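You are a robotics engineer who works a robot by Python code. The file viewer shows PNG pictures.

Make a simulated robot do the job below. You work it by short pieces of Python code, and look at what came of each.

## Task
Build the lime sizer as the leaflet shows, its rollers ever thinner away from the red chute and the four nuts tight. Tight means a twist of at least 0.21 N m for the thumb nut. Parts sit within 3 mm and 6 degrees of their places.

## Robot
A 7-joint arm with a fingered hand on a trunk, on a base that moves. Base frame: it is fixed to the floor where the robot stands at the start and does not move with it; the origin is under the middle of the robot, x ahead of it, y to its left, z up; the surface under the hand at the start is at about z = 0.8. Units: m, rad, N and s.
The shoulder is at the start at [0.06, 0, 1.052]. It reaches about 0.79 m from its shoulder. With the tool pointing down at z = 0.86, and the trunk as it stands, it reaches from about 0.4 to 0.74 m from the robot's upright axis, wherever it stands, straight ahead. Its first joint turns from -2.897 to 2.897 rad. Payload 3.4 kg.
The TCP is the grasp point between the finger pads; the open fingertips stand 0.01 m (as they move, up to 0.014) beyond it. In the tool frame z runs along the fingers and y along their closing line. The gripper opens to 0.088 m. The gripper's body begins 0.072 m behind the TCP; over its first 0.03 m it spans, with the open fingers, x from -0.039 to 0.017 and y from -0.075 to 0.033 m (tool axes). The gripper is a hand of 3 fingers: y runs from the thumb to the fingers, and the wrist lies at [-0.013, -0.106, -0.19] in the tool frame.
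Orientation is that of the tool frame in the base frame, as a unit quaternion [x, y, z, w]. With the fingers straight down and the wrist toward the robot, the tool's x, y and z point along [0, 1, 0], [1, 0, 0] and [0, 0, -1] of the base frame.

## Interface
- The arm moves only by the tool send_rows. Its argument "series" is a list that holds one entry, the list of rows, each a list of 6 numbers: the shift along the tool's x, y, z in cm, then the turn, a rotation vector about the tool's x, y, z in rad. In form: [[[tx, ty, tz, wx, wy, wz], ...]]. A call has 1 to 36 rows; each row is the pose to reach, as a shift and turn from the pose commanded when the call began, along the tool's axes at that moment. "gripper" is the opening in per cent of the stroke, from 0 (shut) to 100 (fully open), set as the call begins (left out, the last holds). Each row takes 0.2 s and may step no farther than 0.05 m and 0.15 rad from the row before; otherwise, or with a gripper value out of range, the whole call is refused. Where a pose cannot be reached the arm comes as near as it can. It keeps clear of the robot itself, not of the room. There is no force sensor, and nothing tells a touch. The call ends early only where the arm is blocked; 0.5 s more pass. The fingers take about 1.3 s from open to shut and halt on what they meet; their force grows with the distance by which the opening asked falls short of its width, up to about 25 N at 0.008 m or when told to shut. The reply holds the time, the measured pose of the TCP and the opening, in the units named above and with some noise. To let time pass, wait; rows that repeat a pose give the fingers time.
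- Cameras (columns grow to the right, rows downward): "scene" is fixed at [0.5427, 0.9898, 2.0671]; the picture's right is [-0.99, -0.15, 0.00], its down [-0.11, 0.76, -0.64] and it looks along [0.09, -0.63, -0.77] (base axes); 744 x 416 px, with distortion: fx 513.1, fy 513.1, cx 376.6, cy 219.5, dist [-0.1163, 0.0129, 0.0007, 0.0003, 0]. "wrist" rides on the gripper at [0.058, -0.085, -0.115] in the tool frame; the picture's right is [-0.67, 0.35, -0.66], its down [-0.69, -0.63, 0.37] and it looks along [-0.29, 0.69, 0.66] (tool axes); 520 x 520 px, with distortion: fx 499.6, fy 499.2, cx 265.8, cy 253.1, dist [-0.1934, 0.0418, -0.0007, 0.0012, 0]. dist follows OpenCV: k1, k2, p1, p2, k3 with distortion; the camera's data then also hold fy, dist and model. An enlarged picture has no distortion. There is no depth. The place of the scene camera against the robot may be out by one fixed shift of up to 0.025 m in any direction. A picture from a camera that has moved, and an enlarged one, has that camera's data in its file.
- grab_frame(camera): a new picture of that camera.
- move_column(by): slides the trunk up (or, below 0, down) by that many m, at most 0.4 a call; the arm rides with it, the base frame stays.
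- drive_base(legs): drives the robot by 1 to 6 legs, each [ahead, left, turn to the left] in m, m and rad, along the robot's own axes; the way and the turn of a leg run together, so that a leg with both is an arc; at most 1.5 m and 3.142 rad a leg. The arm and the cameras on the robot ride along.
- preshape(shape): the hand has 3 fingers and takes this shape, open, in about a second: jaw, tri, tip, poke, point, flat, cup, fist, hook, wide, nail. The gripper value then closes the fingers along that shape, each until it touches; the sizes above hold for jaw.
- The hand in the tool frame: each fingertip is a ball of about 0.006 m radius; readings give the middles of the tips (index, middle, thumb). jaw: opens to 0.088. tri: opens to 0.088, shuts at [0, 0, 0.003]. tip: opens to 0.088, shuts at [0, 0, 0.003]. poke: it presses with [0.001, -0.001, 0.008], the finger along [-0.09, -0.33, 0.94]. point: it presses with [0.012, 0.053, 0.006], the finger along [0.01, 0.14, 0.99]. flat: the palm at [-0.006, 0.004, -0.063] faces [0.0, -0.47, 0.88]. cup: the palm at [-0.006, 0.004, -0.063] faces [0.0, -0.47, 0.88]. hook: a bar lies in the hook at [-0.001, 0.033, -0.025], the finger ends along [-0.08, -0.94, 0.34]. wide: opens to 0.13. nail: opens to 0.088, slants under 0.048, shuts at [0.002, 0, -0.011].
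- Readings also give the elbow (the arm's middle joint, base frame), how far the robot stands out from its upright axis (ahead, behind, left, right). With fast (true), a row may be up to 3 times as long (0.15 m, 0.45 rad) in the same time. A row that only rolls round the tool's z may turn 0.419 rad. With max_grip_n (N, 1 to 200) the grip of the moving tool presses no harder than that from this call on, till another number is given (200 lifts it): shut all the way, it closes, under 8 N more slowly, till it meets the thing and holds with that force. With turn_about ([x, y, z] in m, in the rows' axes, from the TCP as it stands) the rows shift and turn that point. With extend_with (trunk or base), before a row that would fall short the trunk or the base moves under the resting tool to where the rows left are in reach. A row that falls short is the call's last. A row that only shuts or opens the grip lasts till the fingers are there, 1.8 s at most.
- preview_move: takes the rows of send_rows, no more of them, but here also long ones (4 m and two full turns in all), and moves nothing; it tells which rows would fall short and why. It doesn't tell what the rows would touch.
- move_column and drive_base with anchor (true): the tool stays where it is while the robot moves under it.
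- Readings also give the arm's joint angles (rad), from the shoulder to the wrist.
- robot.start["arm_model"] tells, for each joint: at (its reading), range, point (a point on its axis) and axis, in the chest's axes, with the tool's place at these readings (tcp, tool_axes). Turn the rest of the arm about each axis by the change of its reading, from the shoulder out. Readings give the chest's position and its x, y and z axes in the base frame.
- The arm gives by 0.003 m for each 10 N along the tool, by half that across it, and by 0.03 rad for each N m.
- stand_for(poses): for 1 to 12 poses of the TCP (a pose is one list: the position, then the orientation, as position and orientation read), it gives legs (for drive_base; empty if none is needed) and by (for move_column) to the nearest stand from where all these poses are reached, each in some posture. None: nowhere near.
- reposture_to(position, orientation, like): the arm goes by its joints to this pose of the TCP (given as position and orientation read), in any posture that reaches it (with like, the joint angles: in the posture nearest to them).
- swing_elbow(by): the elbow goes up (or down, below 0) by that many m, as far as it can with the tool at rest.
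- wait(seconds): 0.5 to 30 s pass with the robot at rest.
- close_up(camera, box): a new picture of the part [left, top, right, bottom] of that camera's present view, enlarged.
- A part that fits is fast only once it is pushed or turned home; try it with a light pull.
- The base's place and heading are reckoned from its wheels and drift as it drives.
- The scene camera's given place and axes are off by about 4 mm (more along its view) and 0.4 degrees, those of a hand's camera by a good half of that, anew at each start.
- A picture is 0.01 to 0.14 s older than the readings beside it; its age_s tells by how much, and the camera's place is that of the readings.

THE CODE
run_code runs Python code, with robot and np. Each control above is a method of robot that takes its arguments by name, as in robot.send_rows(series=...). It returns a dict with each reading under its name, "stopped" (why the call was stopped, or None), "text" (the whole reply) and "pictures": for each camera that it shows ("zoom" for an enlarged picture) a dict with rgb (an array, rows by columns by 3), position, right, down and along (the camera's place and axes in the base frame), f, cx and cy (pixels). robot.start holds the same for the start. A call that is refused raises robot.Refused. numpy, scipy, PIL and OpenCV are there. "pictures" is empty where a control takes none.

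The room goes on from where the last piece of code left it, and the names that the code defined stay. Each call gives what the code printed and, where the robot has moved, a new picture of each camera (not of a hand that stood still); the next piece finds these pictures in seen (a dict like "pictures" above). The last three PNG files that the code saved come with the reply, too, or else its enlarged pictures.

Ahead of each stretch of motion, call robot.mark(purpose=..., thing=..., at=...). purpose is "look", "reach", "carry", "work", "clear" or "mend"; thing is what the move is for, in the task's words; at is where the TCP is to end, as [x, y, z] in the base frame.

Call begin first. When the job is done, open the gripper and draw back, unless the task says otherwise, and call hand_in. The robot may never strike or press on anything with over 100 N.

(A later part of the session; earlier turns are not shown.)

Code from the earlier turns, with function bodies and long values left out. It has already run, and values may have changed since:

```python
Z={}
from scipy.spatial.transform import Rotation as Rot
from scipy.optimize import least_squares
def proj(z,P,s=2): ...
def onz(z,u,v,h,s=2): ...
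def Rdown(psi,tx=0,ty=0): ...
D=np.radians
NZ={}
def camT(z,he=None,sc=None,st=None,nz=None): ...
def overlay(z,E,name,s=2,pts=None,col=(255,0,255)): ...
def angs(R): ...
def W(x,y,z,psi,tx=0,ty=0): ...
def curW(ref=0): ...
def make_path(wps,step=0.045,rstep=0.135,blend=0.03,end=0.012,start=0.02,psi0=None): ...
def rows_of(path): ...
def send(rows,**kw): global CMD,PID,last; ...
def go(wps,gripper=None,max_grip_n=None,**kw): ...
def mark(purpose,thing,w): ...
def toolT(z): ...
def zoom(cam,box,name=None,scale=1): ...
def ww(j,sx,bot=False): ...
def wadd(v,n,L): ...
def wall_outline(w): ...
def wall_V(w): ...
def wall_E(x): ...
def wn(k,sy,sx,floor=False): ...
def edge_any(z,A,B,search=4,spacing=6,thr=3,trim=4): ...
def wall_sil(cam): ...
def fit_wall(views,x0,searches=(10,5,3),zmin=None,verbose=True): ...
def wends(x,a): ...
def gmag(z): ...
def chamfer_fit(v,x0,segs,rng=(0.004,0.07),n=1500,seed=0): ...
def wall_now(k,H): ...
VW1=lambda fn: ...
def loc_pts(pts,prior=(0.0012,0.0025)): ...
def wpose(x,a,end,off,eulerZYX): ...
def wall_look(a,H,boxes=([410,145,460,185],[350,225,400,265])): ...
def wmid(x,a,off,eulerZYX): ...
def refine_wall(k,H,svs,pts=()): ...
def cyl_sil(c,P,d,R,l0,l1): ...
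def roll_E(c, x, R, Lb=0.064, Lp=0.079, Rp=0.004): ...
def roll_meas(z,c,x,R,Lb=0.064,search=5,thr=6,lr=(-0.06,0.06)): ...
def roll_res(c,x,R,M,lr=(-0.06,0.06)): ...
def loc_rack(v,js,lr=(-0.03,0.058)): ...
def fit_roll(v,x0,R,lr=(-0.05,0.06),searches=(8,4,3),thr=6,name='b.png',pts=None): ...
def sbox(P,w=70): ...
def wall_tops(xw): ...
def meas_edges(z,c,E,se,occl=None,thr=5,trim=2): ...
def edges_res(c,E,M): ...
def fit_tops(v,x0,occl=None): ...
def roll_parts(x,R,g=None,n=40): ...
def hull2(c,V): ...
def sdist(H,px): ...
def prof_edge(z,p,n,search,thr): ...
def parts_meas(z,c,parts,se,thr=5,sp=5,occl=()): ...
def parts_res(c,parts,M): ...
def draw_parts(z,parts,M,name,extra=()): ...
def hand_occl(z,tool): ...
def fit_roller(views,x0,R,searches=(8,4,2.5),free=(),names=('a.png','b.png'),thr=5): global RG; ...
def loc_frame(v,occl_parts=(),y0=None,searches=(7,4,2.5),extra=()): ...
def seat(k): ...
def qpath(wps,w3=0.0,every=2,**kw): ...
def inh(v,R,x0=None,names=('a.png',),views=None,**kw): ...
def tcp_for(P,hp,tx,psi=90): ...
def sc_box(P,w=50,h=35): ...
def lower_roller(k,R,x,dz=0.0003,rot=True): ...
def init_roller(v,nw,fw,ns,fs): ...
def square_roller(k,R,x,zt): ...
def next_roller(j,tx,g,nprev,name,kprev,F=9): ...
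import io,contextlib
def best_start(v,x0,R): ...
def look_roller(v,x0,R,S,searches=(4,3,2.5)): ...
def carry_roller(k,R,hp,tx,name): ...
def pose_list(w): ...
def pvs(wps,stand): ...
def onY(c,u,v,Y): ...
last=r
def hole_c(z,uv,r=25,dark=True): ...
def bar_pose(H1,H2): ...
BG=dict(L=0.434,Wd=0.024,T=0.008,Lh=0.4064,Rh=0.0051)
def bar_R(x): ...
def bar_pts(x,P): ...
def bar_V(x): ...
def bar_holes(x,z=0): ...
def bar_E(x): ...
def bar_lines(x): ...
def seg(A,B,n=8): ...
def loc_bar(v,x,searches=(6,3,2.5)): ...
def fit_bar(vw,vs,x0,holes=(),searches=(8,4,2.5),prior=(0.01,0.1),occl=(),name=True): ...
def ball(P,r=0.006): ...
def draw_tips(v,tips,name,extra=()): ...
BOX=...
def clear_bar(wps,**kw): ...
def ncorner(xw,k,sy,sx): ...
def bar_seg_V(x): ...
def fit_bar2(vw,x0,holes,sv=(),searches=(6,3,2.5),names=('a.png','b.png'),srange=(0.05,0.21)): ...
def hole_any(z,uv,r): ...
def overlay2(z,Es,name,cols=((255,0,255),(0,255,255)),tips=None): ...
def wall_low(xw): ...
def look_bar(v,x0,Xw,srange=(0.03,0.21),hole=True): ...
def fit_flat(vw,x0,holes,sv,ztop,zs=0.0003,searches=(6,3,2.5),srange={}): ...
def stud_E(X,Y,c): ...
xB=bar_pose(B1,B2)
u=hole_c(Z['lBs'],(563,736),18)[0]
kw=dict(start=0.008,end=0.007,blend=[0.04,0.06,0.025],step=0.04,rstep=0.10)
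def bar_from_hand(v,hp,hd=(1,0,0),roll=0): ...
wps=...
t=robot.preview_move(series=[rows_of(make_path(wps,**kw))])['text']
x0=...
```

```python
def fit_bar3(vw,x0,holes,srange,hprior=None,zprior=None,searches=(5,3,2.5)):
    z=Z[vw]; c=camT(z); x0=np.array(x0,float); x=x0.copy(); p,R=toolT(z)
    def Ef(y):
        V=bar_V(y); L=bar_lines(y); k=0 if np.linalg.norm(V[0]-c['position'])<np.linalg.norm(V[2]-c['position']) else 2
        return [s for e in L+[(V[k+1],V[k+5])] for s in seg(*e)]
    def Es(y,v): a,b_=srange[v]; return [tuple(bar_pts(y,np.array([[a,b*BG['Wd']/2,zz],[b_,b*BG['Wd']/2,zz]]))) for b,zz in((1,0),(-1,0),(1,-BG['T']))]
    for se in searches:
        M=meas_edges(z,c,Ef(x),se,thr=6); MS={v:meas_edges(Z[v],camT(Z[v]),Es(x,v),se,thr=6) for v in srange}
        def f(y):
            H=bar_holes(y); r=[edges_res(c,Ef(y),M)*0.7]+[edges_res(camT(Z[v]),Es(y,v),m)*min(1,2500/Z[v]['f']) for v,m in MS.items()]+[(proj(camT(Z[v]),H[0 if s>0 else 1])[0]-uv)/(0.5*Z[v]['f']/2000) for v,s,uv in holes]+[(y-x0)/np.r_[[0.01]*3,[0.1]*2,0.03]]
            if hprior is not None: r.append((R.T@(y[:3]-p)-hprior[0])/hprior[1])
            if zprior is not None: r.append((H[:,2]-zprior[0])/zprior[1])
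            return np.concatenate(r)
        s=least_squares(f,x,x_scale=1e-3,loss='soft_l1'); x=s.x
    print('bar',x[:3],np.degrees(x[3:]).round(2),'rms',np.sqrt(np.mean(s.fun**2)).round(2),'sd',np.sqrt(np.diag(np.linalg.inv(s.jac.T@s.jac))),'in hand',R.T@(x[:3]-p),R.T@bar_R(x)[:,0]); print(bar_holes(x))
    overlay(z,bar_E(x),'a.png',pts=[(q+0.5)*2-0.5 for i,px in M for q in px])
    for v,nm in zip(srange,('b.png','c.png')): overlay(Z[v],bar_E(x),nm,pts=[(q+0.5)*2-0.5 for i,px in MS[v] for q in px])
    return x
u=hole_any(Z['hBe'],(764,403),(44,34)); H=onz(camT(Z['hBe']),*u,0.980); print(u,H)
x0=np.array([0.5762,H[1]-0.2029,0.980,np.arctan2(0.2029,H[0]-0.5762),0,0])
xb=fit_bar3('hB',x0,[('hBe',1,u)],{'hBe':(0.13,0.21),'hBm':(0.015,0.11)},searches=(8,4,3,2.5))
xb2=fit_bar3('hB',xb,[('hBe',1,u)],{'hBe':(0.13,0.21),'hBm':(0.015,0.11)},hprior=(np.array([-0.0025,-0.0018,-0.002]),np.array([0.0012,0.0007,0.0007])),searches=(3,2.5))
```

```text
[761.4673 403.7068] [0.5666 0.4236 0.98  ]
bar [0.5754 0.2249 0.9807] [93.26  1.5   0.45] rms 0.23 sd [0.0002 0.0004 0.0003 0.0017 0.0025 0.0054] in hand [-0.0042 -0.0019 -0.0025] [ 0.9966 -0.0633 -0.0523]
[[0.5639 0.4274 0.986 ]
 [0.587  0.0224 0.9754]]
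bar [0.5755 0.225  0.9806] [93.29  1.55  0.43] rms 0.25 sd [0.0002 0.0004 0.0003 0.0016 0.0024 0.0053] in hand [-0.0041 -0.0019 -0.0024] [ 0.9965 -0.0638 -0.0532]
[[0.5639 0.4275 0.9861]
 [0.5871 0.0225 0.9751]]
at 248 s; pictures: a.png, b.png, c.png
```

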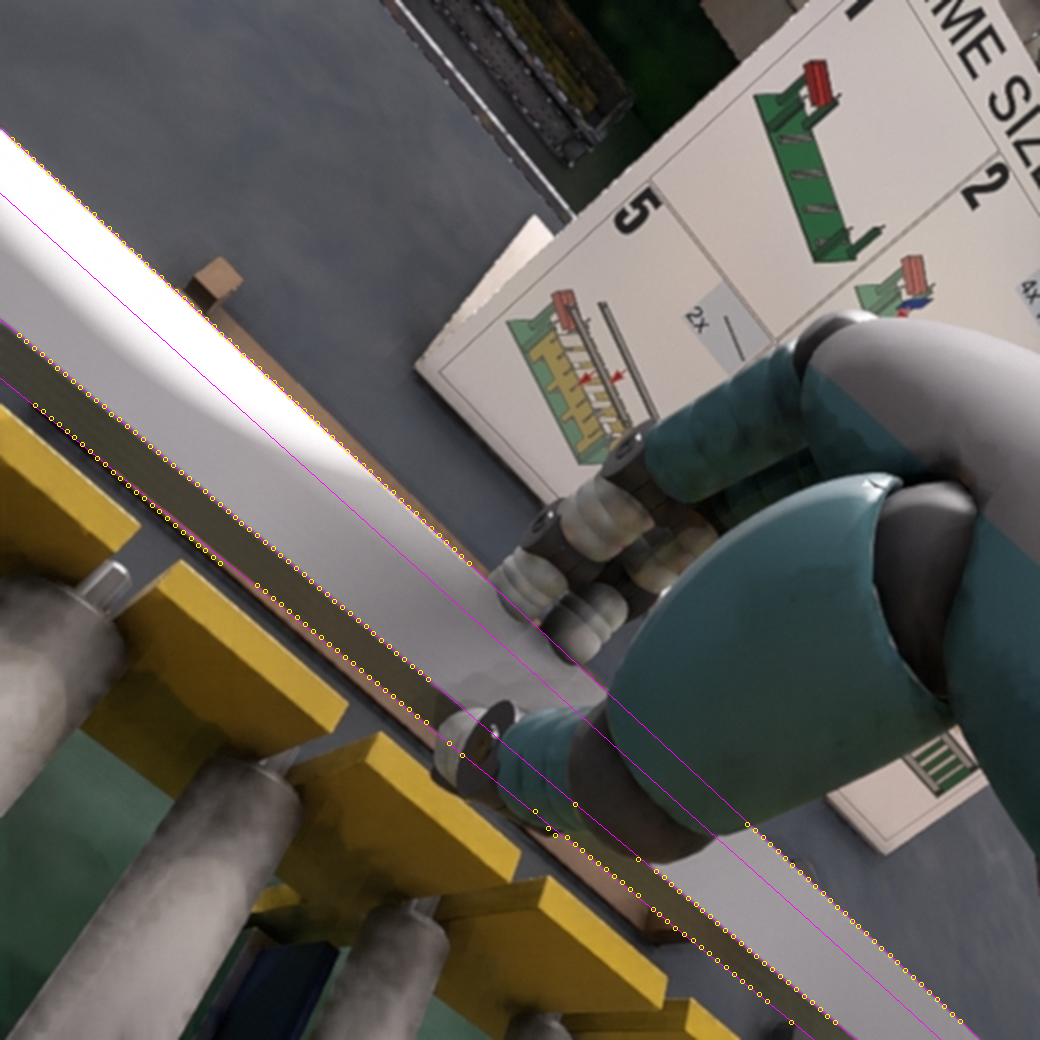

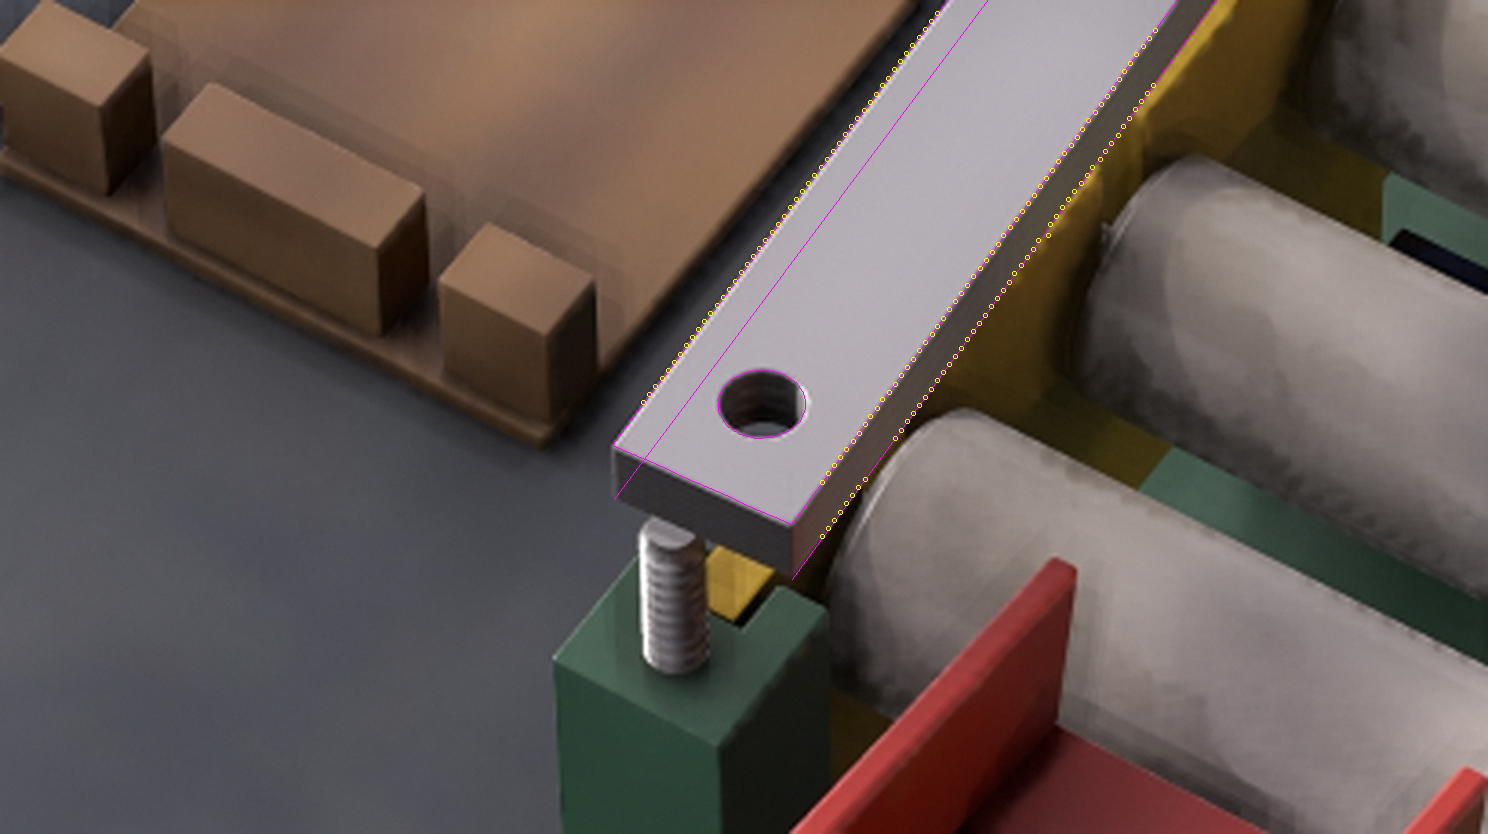

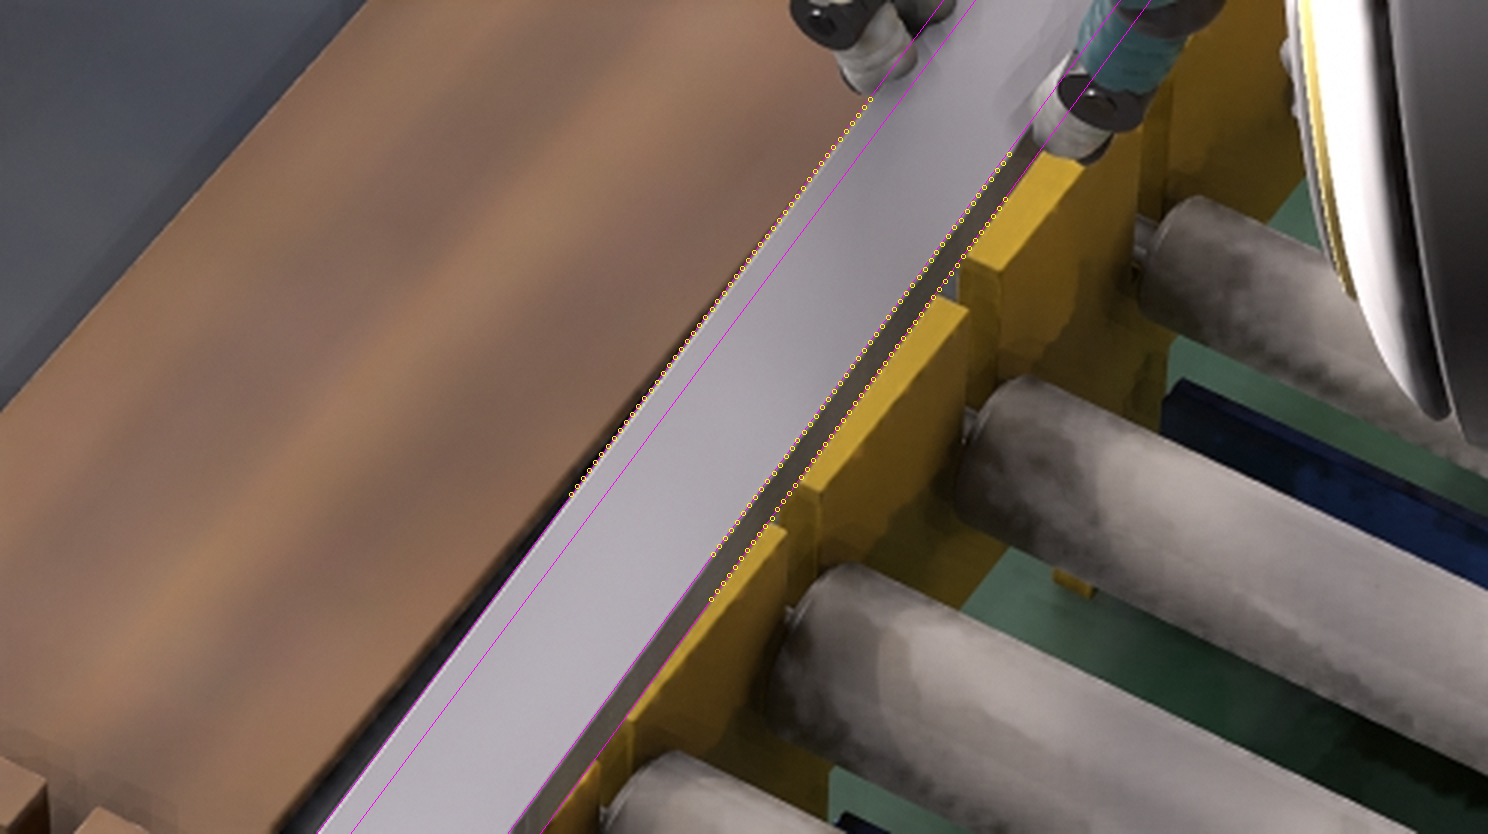

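```python
def bar_move(x,xt):
    """commanded pose that takes the bar from x to xt"""
    c0=curW(0); Rc=Rot.from_euler('ZY',[xt[3],-xt[4]]).as_matrix()@Rot.from_euler('ZY',[x[3],-x[4]]).as_matrix().T
    return np.r_[xt[:3]+Rc@(c0[:3]+[0.0005,0.001,0]-x[:3])-[0.0005,0.001,0],angs(Rc@Rdown(*c0[3:]))]
xt=np.array([0.576,0.2264,0.9712,D(90),D(-0.8),0]); w=bar_move(xb2,xt); print(w[:3],np.degrees(w[3:]))
go([w],start=0.003,end=0.003,step=0.005,rstep=0.025); print(last['fingertips'])
look_bar('iB',xt,0.576)
```

```text
[0.5777 0.2291 0.9684] [-3.8287 -3.1574 -3.6478]
4 rows
t 248.7 stopped None meas [0.5753 0.2309 0.9686] [-3.93 -2.89 -3.69] cmd [0.5777 0.2291 0.9684] [-3.83 -3.16 -3.65] gap 0.0151 q [0.394, 0.302, -0.642, 2.059, 1.237, 0.714, -1.861] trunk 0.025
[[0.0037, 0.0125, 0.0042], [-0.0097, 0.0149, 0.0038], [-0.0011, -0.0166, 0.0032]]
cam in tool [ 0.0585 -0.0863 -0.1129] [ 0.0047  0.0014 -0.    ]
nz [ 0.001  -0.0002  0.0024 -0.0002 -0.0009  0.0009] rms 0.93 117 tool [0.5769 0.2309 0.9692] [-3.73 -3.16 -3.66] tool-cmd [-0.0008  0.0018  0.0008]
at 249 s; pictures: scene, wrist, a.png, b.png
```

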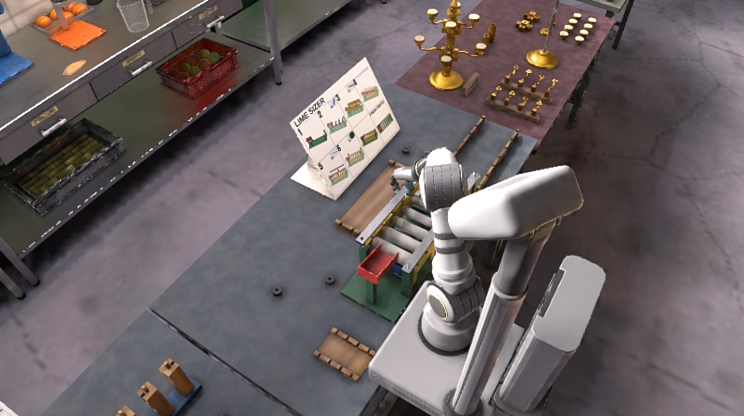

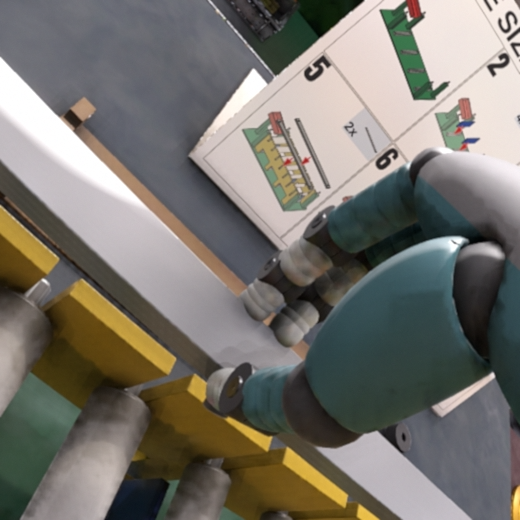

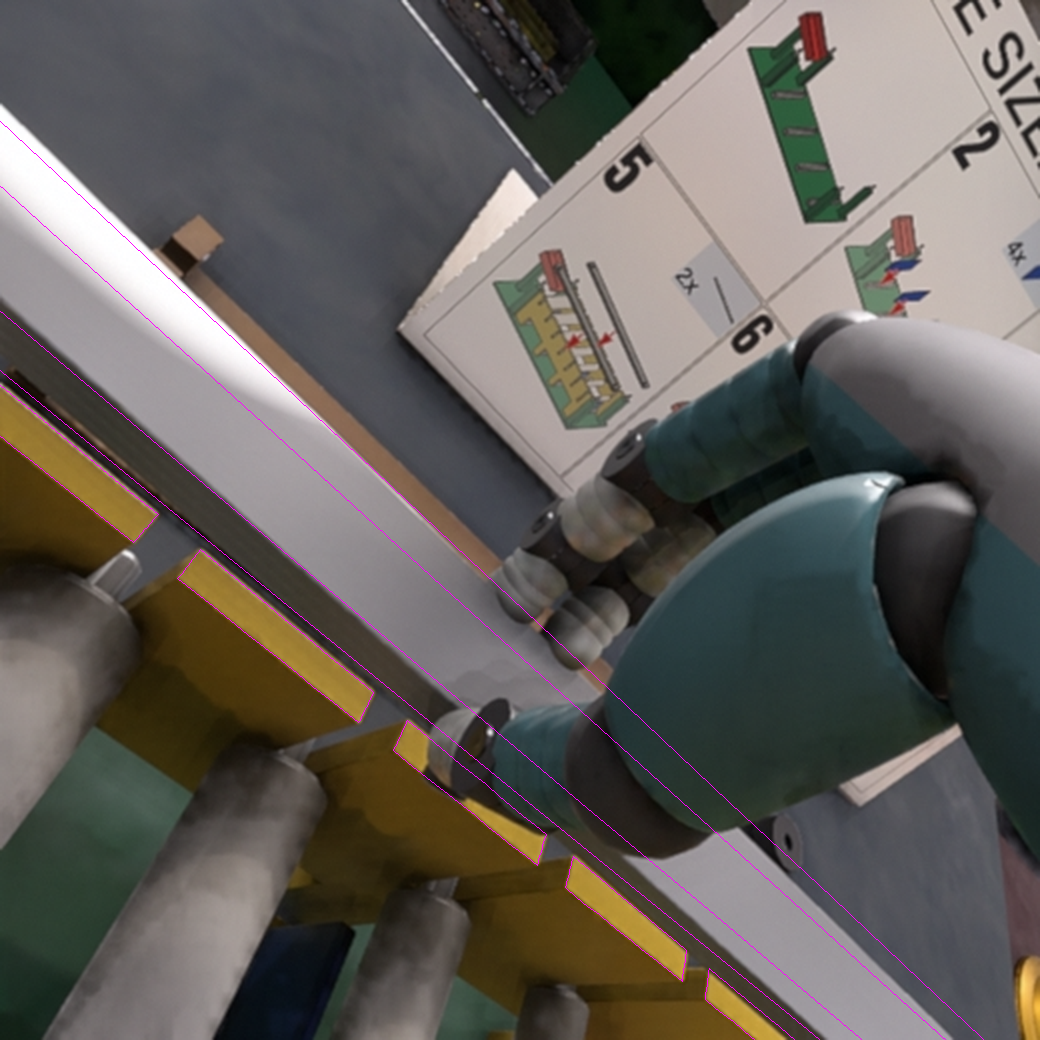

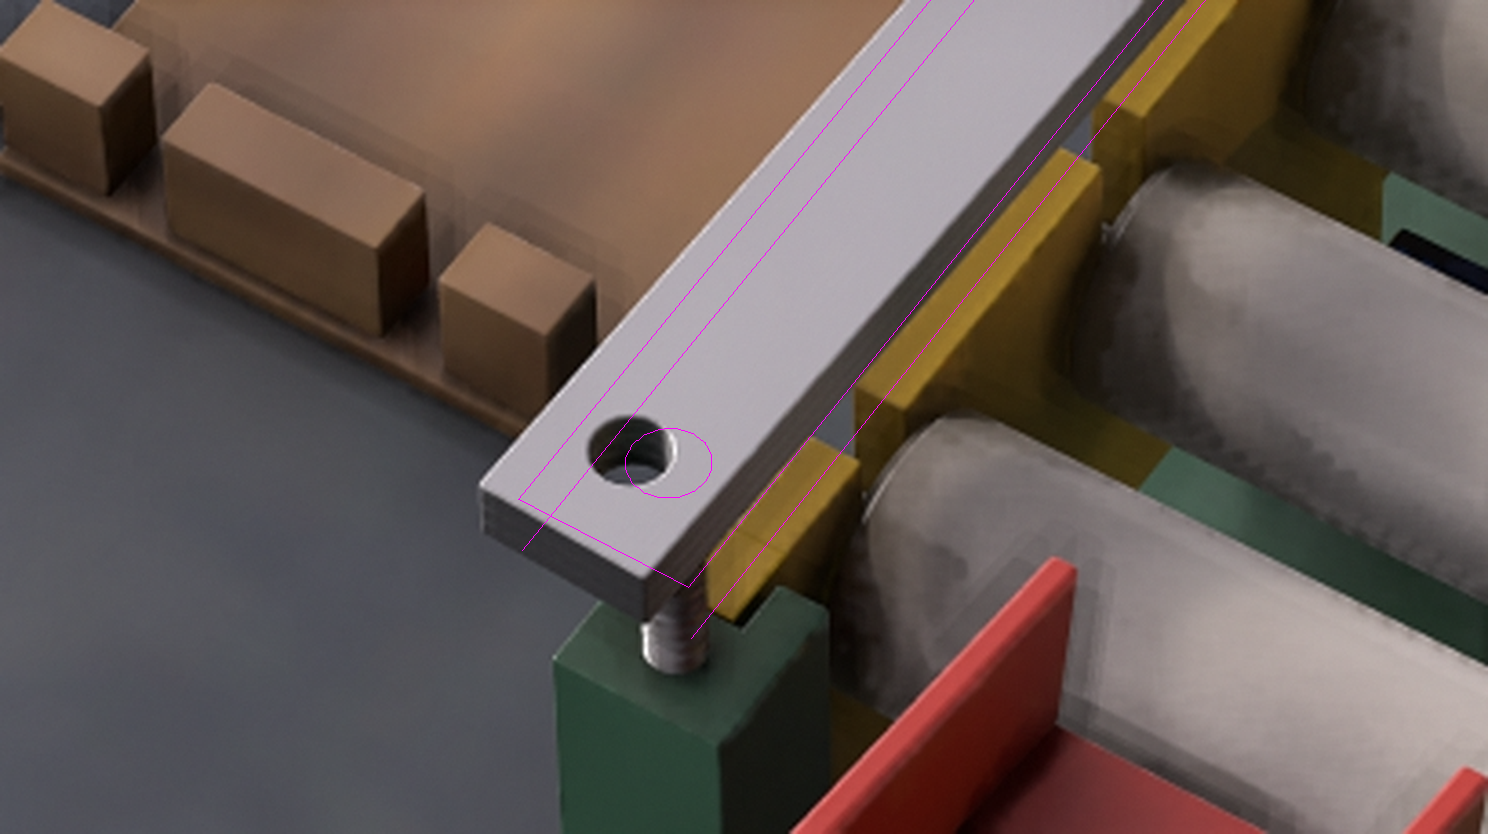

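```python
u=hole_any(Z['iBe'],(632,450),(44,35)); H=onz(camT(Z['iBe']),*u,0.970); print(u,H)
x0=np.array([0.5752,H[1]-0.2029,0.9715,np.arctan2(0.2029,H[0]-0.5752),0,0])
xb=fit_bar3('iB',x0,[('iBe',1,u)],{'iBe':(0.13,0.21),'iBm':(0.015,0.11)},searches=(8,4,3,2.5))
```

```text
[629.5965 450.5286] [0.5802 0.4312 0.97  ]
bar [0.5745 0.228  0.9711] [88.32 -0.46 -0.99] rms 0.26 sd [0.0002 0.0003 0.0003 0.0018 0.0026 0.0056] in hand [-0.0032 -0.0021 -0.0018] [ 0.9977 -0.0343 -0.0577]
[[0.5805 0.4309 0.9694]
 [0.5686 0.0252 0.9727]]
at 249 s; pictures: a.png, b.png, c.png
```

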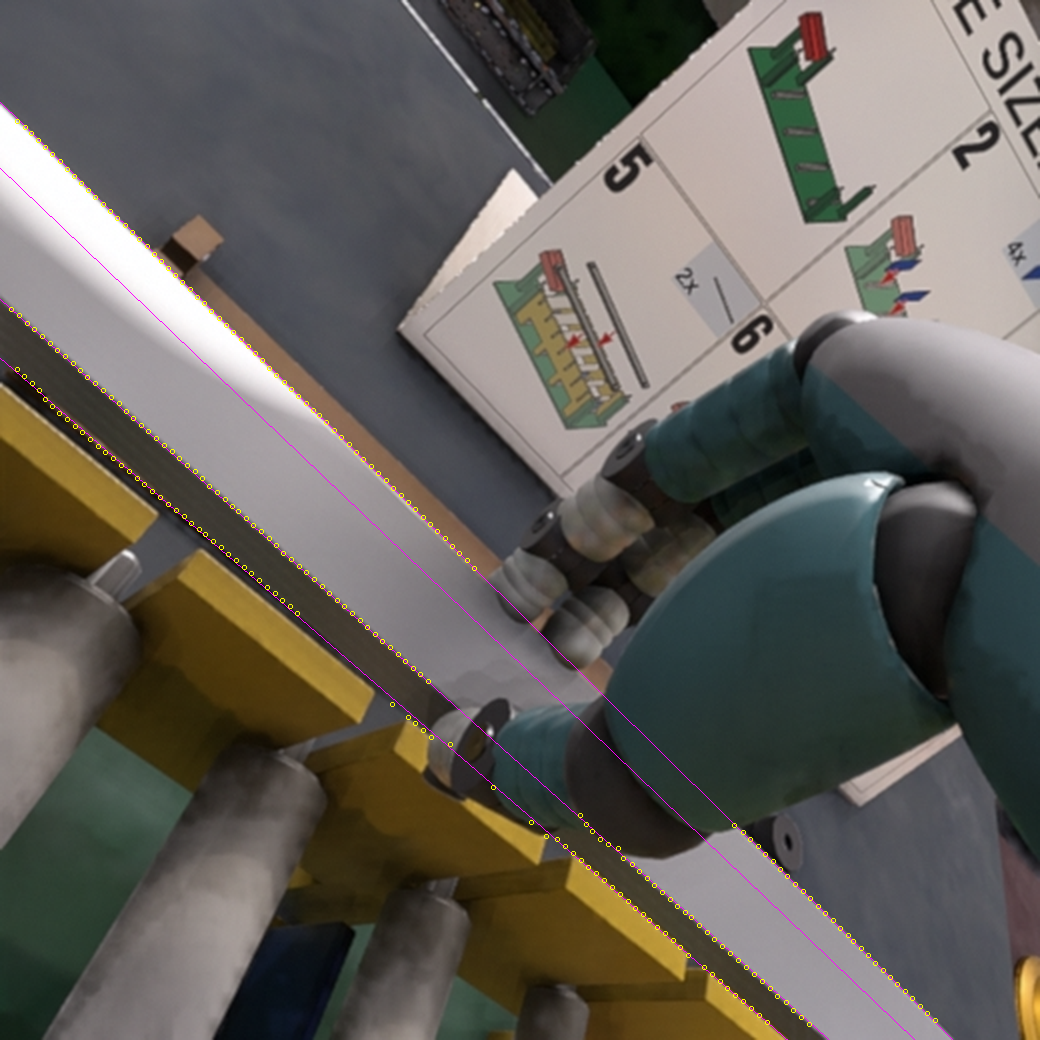

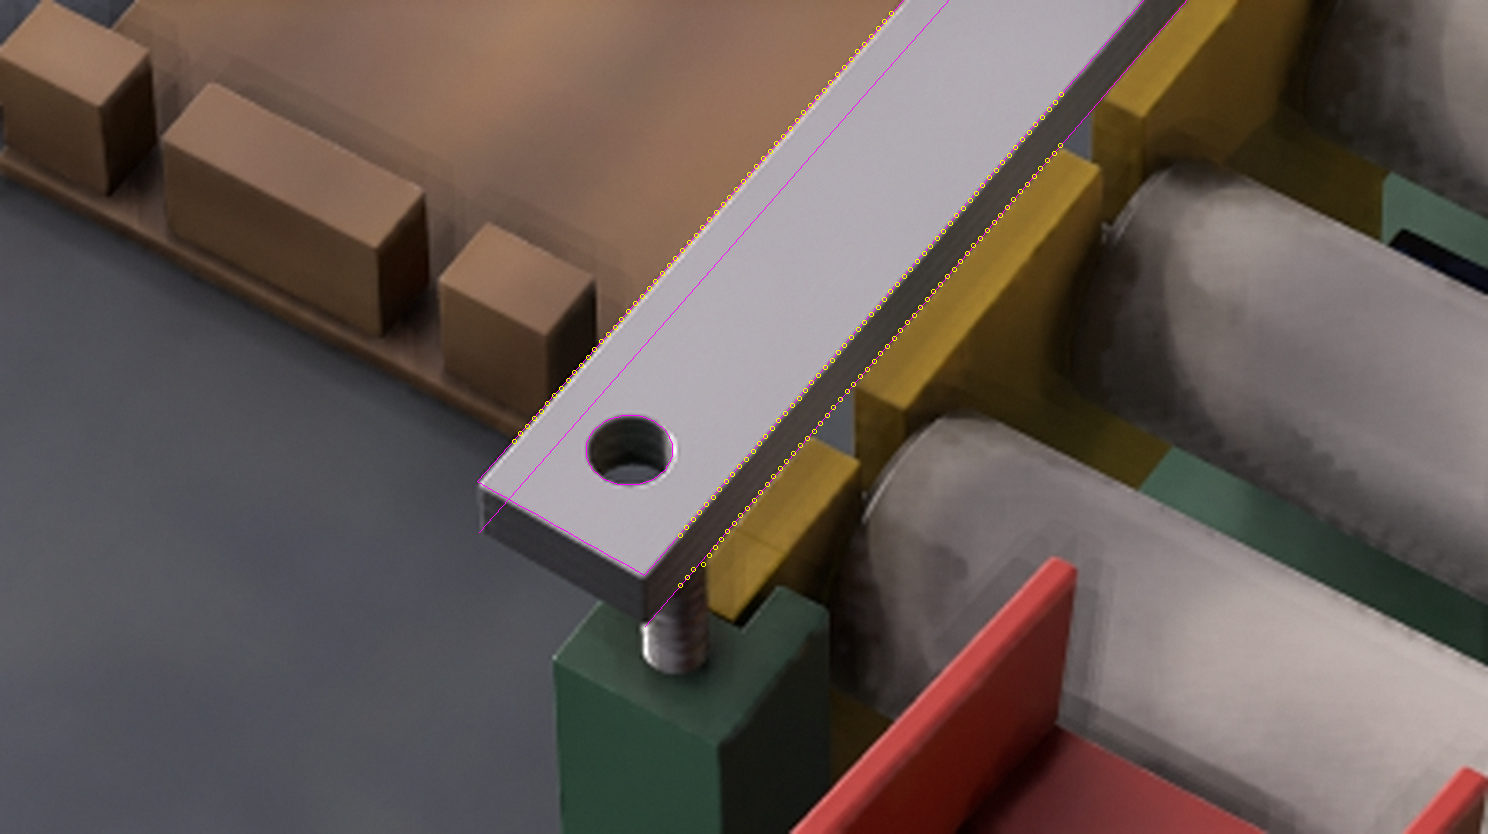

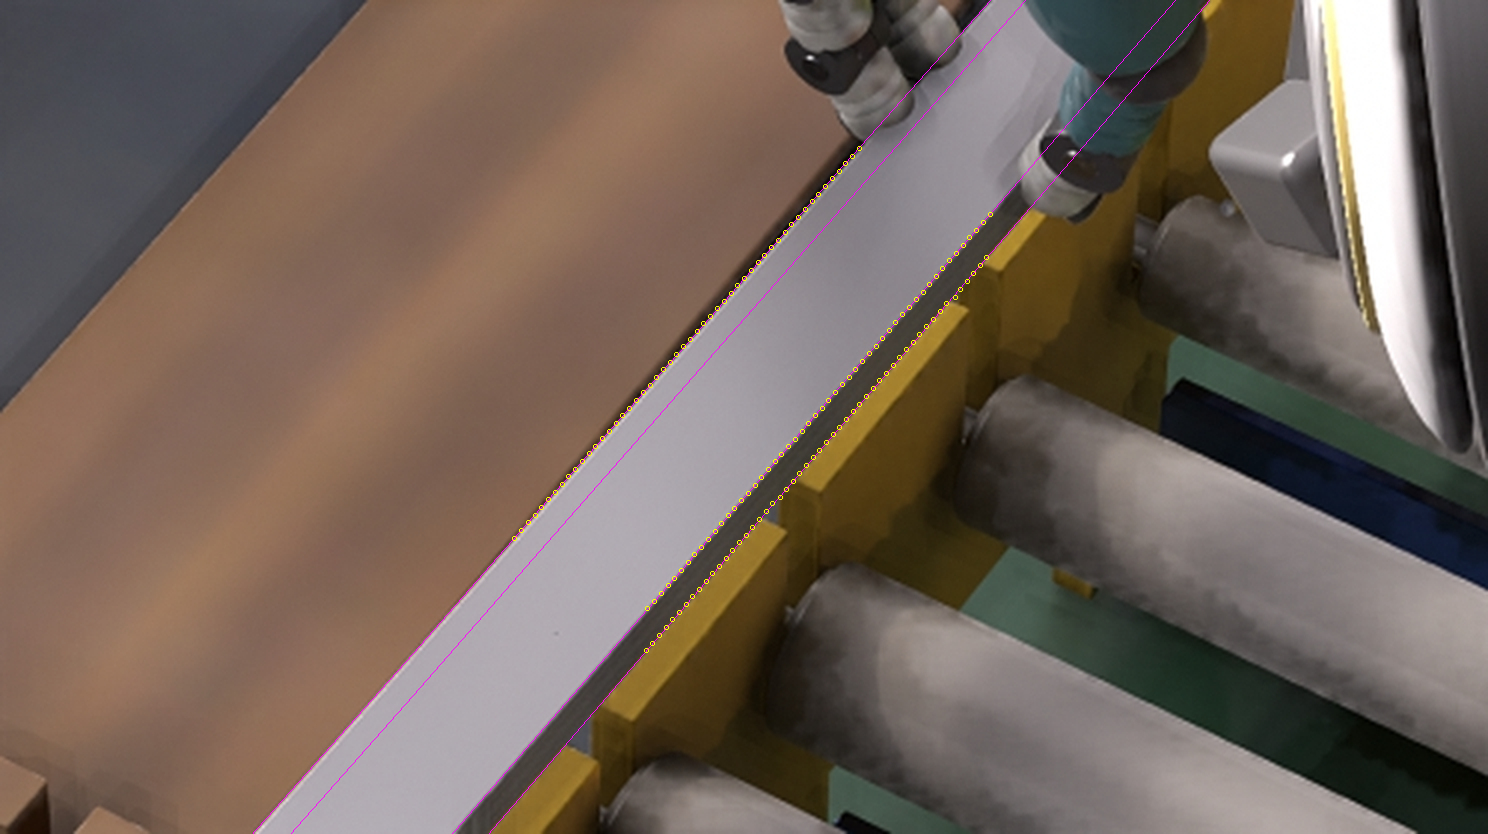

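```python
xt=np.array([0.5756,0.2268,0.9700,D(90),D(-1.0),0]); w=bar_move(xb,xt); print(w[:3],np.degrees(w[3:]))
w0=(curW(0)+w)/2
send(rows_of([w0,w,w+[0,0,-0.0015,0,0,0],w+[0,0,-0.0035,0,0,0]])); print(last['fingertips'])
xt[2]-=0.0035
look_bar('iB2',xt,0.576)
```

```text
[0.5787 0.228  0.9673] [-2.1345 -3.1772 -4.185 ]
t 249.9 stopped None meas [0.5777 0.2284 0.9649] [-2.24 -3.02 -4.52] cmd [0.5787 0.228  0.9638] [-2.13 -3.18 -4.19] gap 0.0155 q [0.41, 0.325, -0.632, 2.047, 1.257, 0.726, -1.906] trunk 0.025
[[0.0037, 0.0125, 0.0042], [-0.0101, 0.0137, 0.003], [-0.0011, -0.0166, 0.0032]]
cam in tool [ 0.058  -0.0866 -0.1135] [ 0.0035 -0.002  -0.001 ]
nz [ 0.001   0.0003  0.0014  0.001  -0.0001 -0.002 ] rms 0.39 89 tool [0.5787 0.2285 0.9648] [-2.15 -3.05 -4.37] tool-cmd [-0.0001  0.0006  0.001 ]
at 250 s; pictures: scene, wrist, a.png, b.png
```

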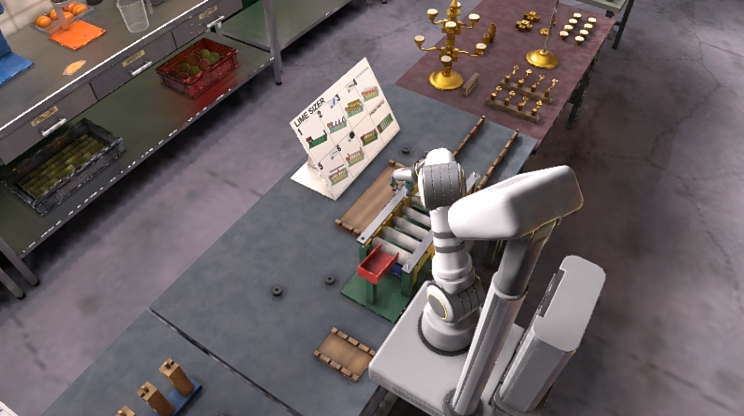

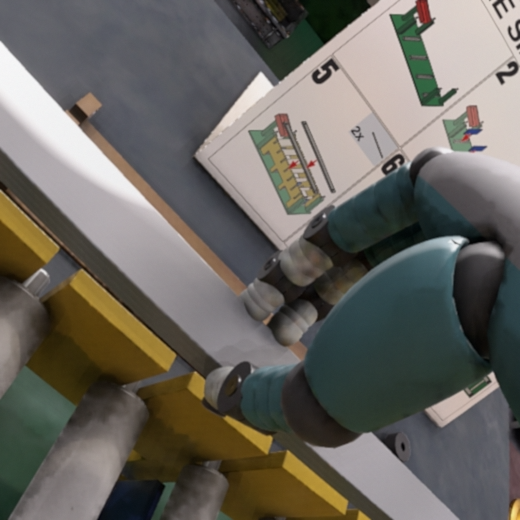

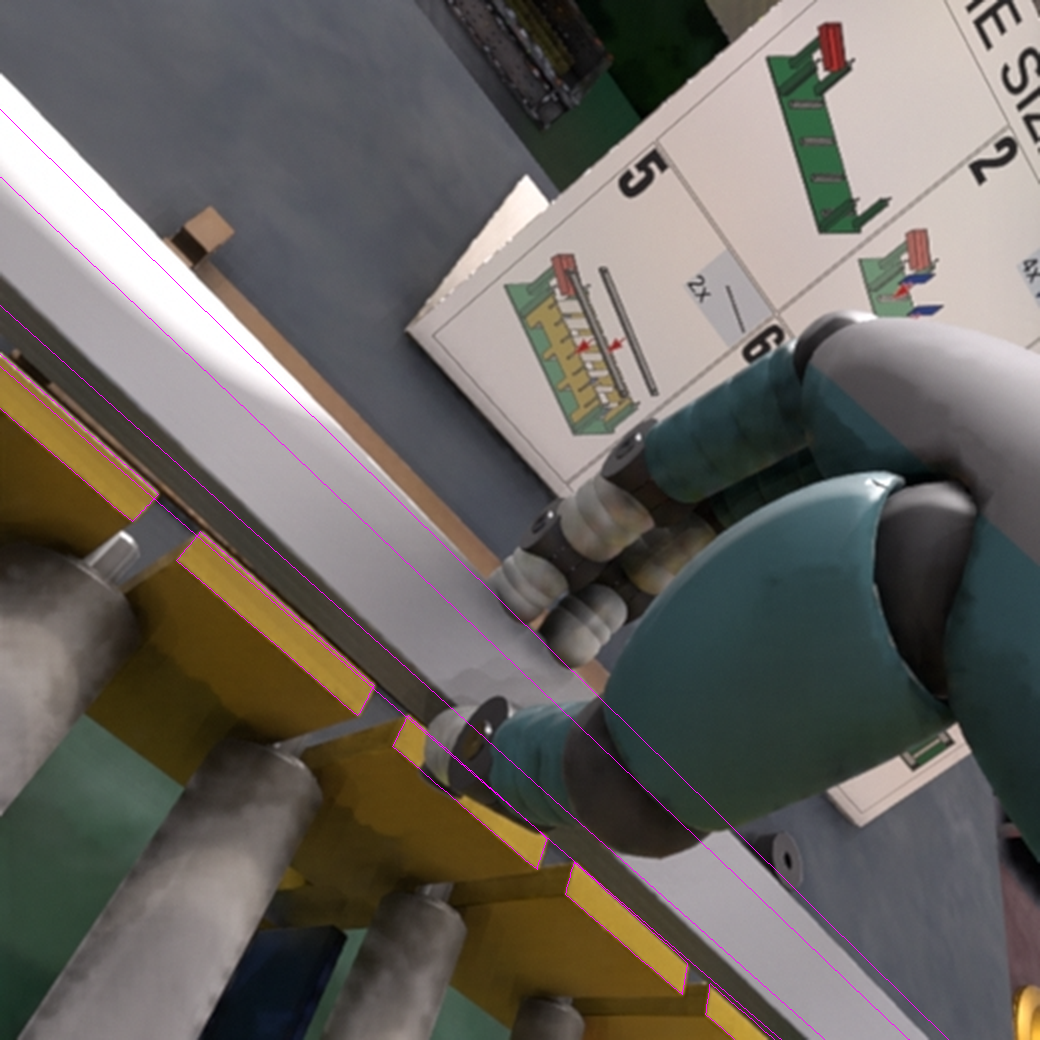

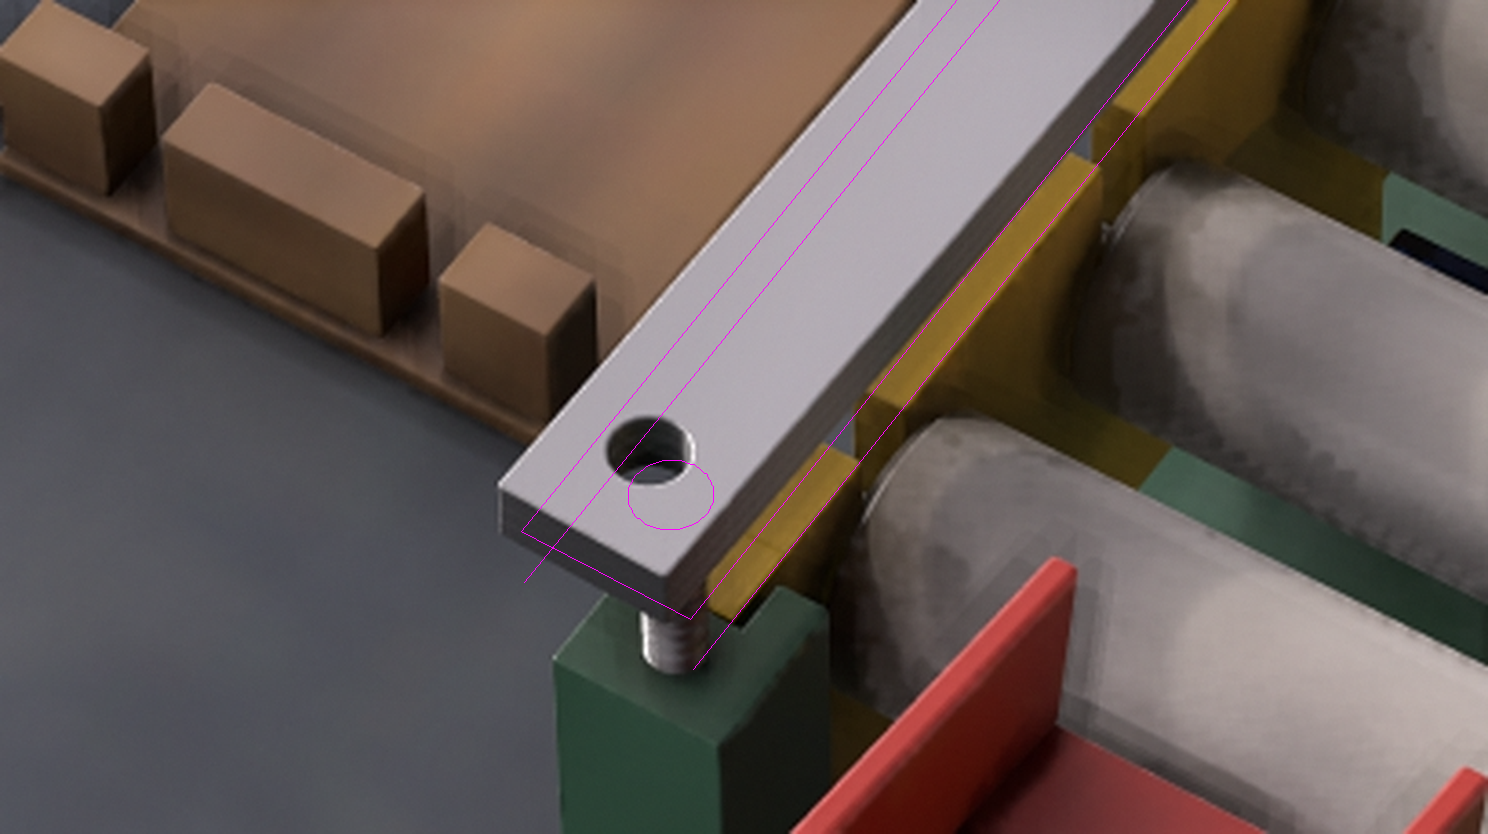

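```python
u=hole_any(Z['iB2e'],(650,451),(44,35)); H=onz(camT(Z['iB2e']),*u,0.966); print(u,H)
x0=np.array([0.5765,H[1]-0.2029,0.9668,np.arctan2(0.2029,H[0]-0.5765),0,0])
xb=fit_bar3('iB2',x0,[('iB2e',1,u)],{'iB2e':(0.13,0.21),'iB2m':(0.015,0.11)},searches=(8,4,3,2.5))
```

```text
[647.9471 450.7384] [0.5801 0.4276 0.966 ]
bar [0.5757 0.2254 0.9672] [88.9  -0.05 -0.46] rms 0.32 sd [0.0002 0.0003 0.0003 0.0018 0.0025 0.0053] in hand [-0.0034 -0.0027 -0.0024] [ 0.997  -0.0163 -0.0763]
[[0.5796 0.4283 0.9671]
 [0.5718 0.0225 0.9674]]
at 250 s; pictures: a.png, b.png, c.png
```

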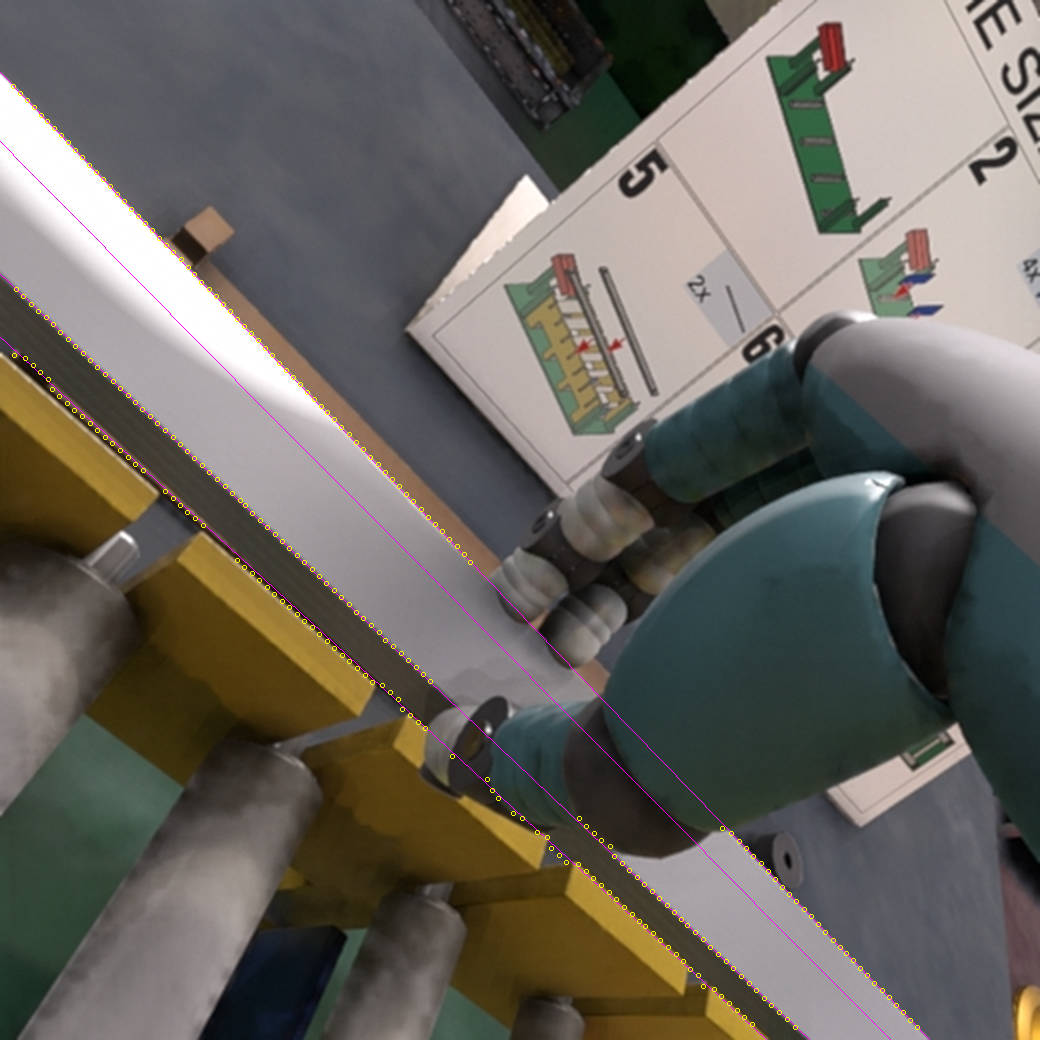

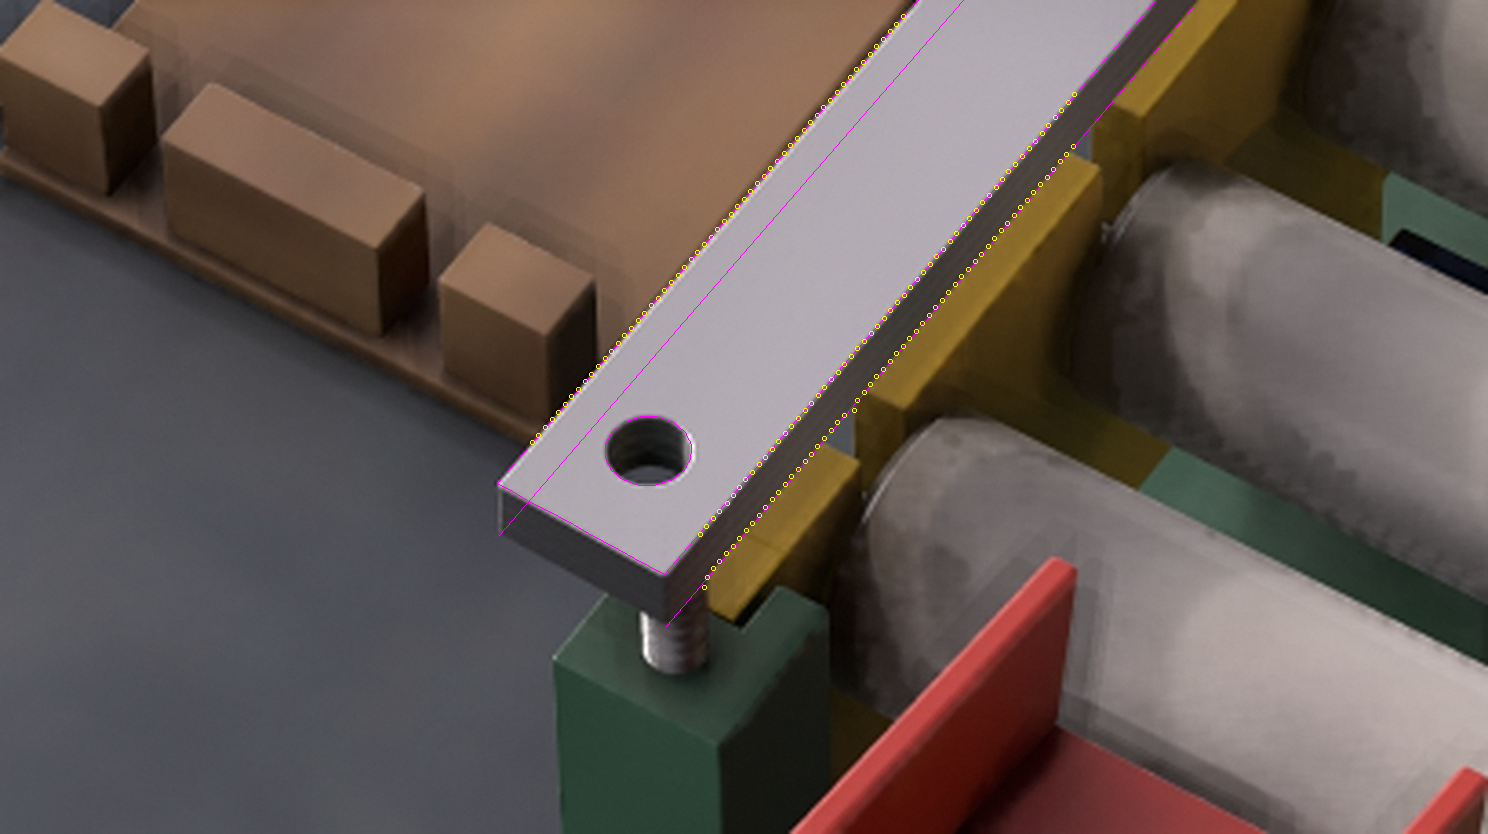

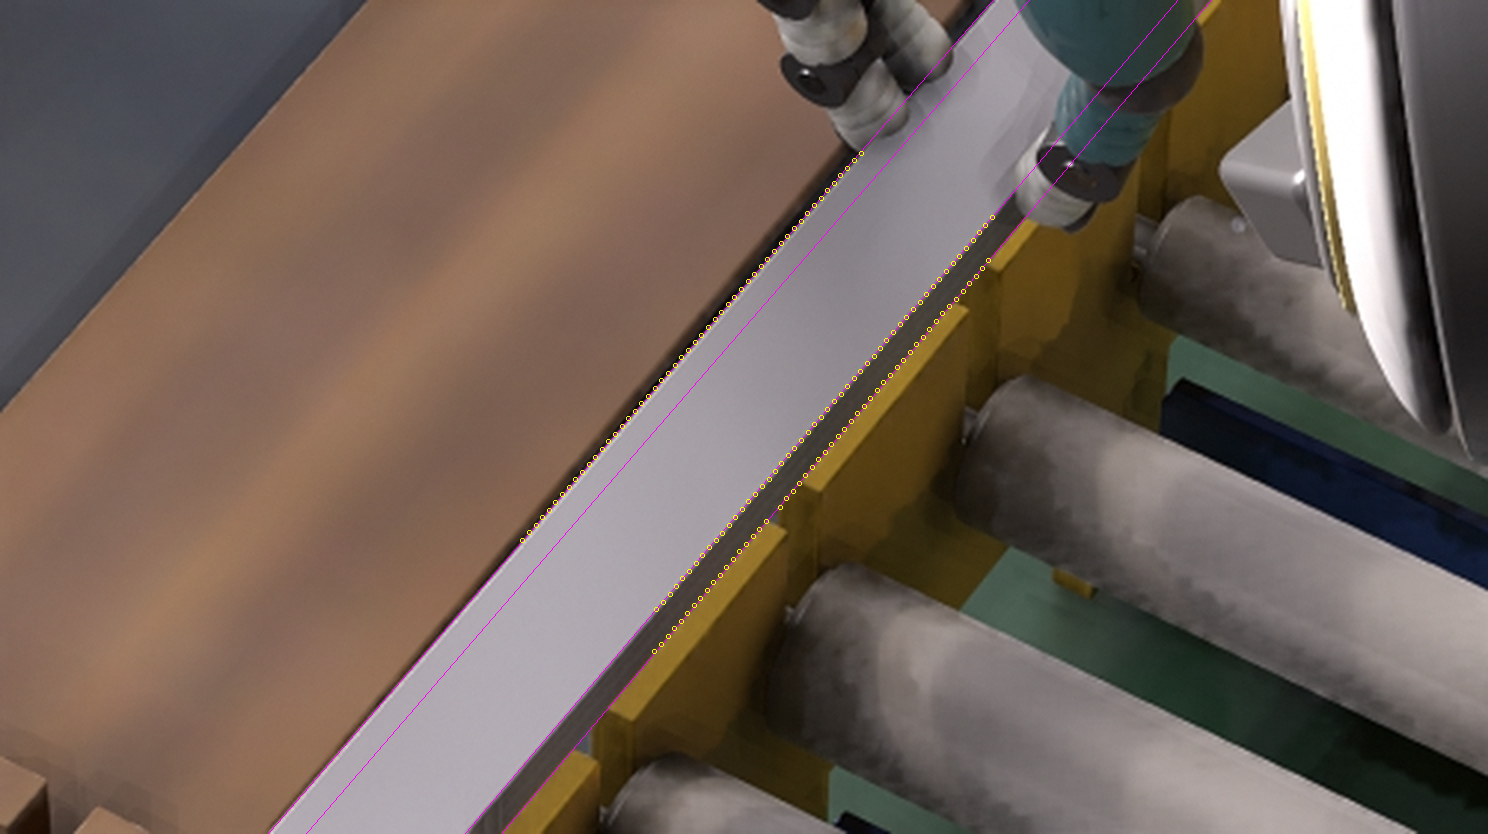

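```python
import inspect
c=curW(0)
w1=c+W(-0.002,0.0006,-0.0005,0); w2=c+W(-0.0038,0.0012,-0.001,0.1)
mark('carry','second grey bar',w2)
r=send(rows_of([w1,w2]))
v='jB'; x0=xb+np.r_[-0.0038,0.0012,-0.001,0,0,0]
look_bar(v,x0,0.576)
```

```text
t 250.6 stopped None meas [0.5736 0.2298 0.963 ] [-2.24 -3.02 -4.52] cmd [0.5749 0.2292 0.9628] [-2.03 -3.18 -4.19] gap 0.0155 q [0.414, 0.316, -0.634, 2.065, 1.26, 0.724, -1.922] trunk 0.025
cam in tool [ 0.0599 -0.0869 -0.1144] [ 0.0018 -0.0017 -0.0006]
nz [-0.0015 -0.0014  0.0011 -0.0006  0.0001  0.0131] rms 2.37 64 tool [0.5717 0.2301 0.9632] [-1.36 -3.   -4.49] tool-cmd [-0.0033  0.0009  0.0004]
at 251 s; pictures: scene, wrist, a.png, b.png
```

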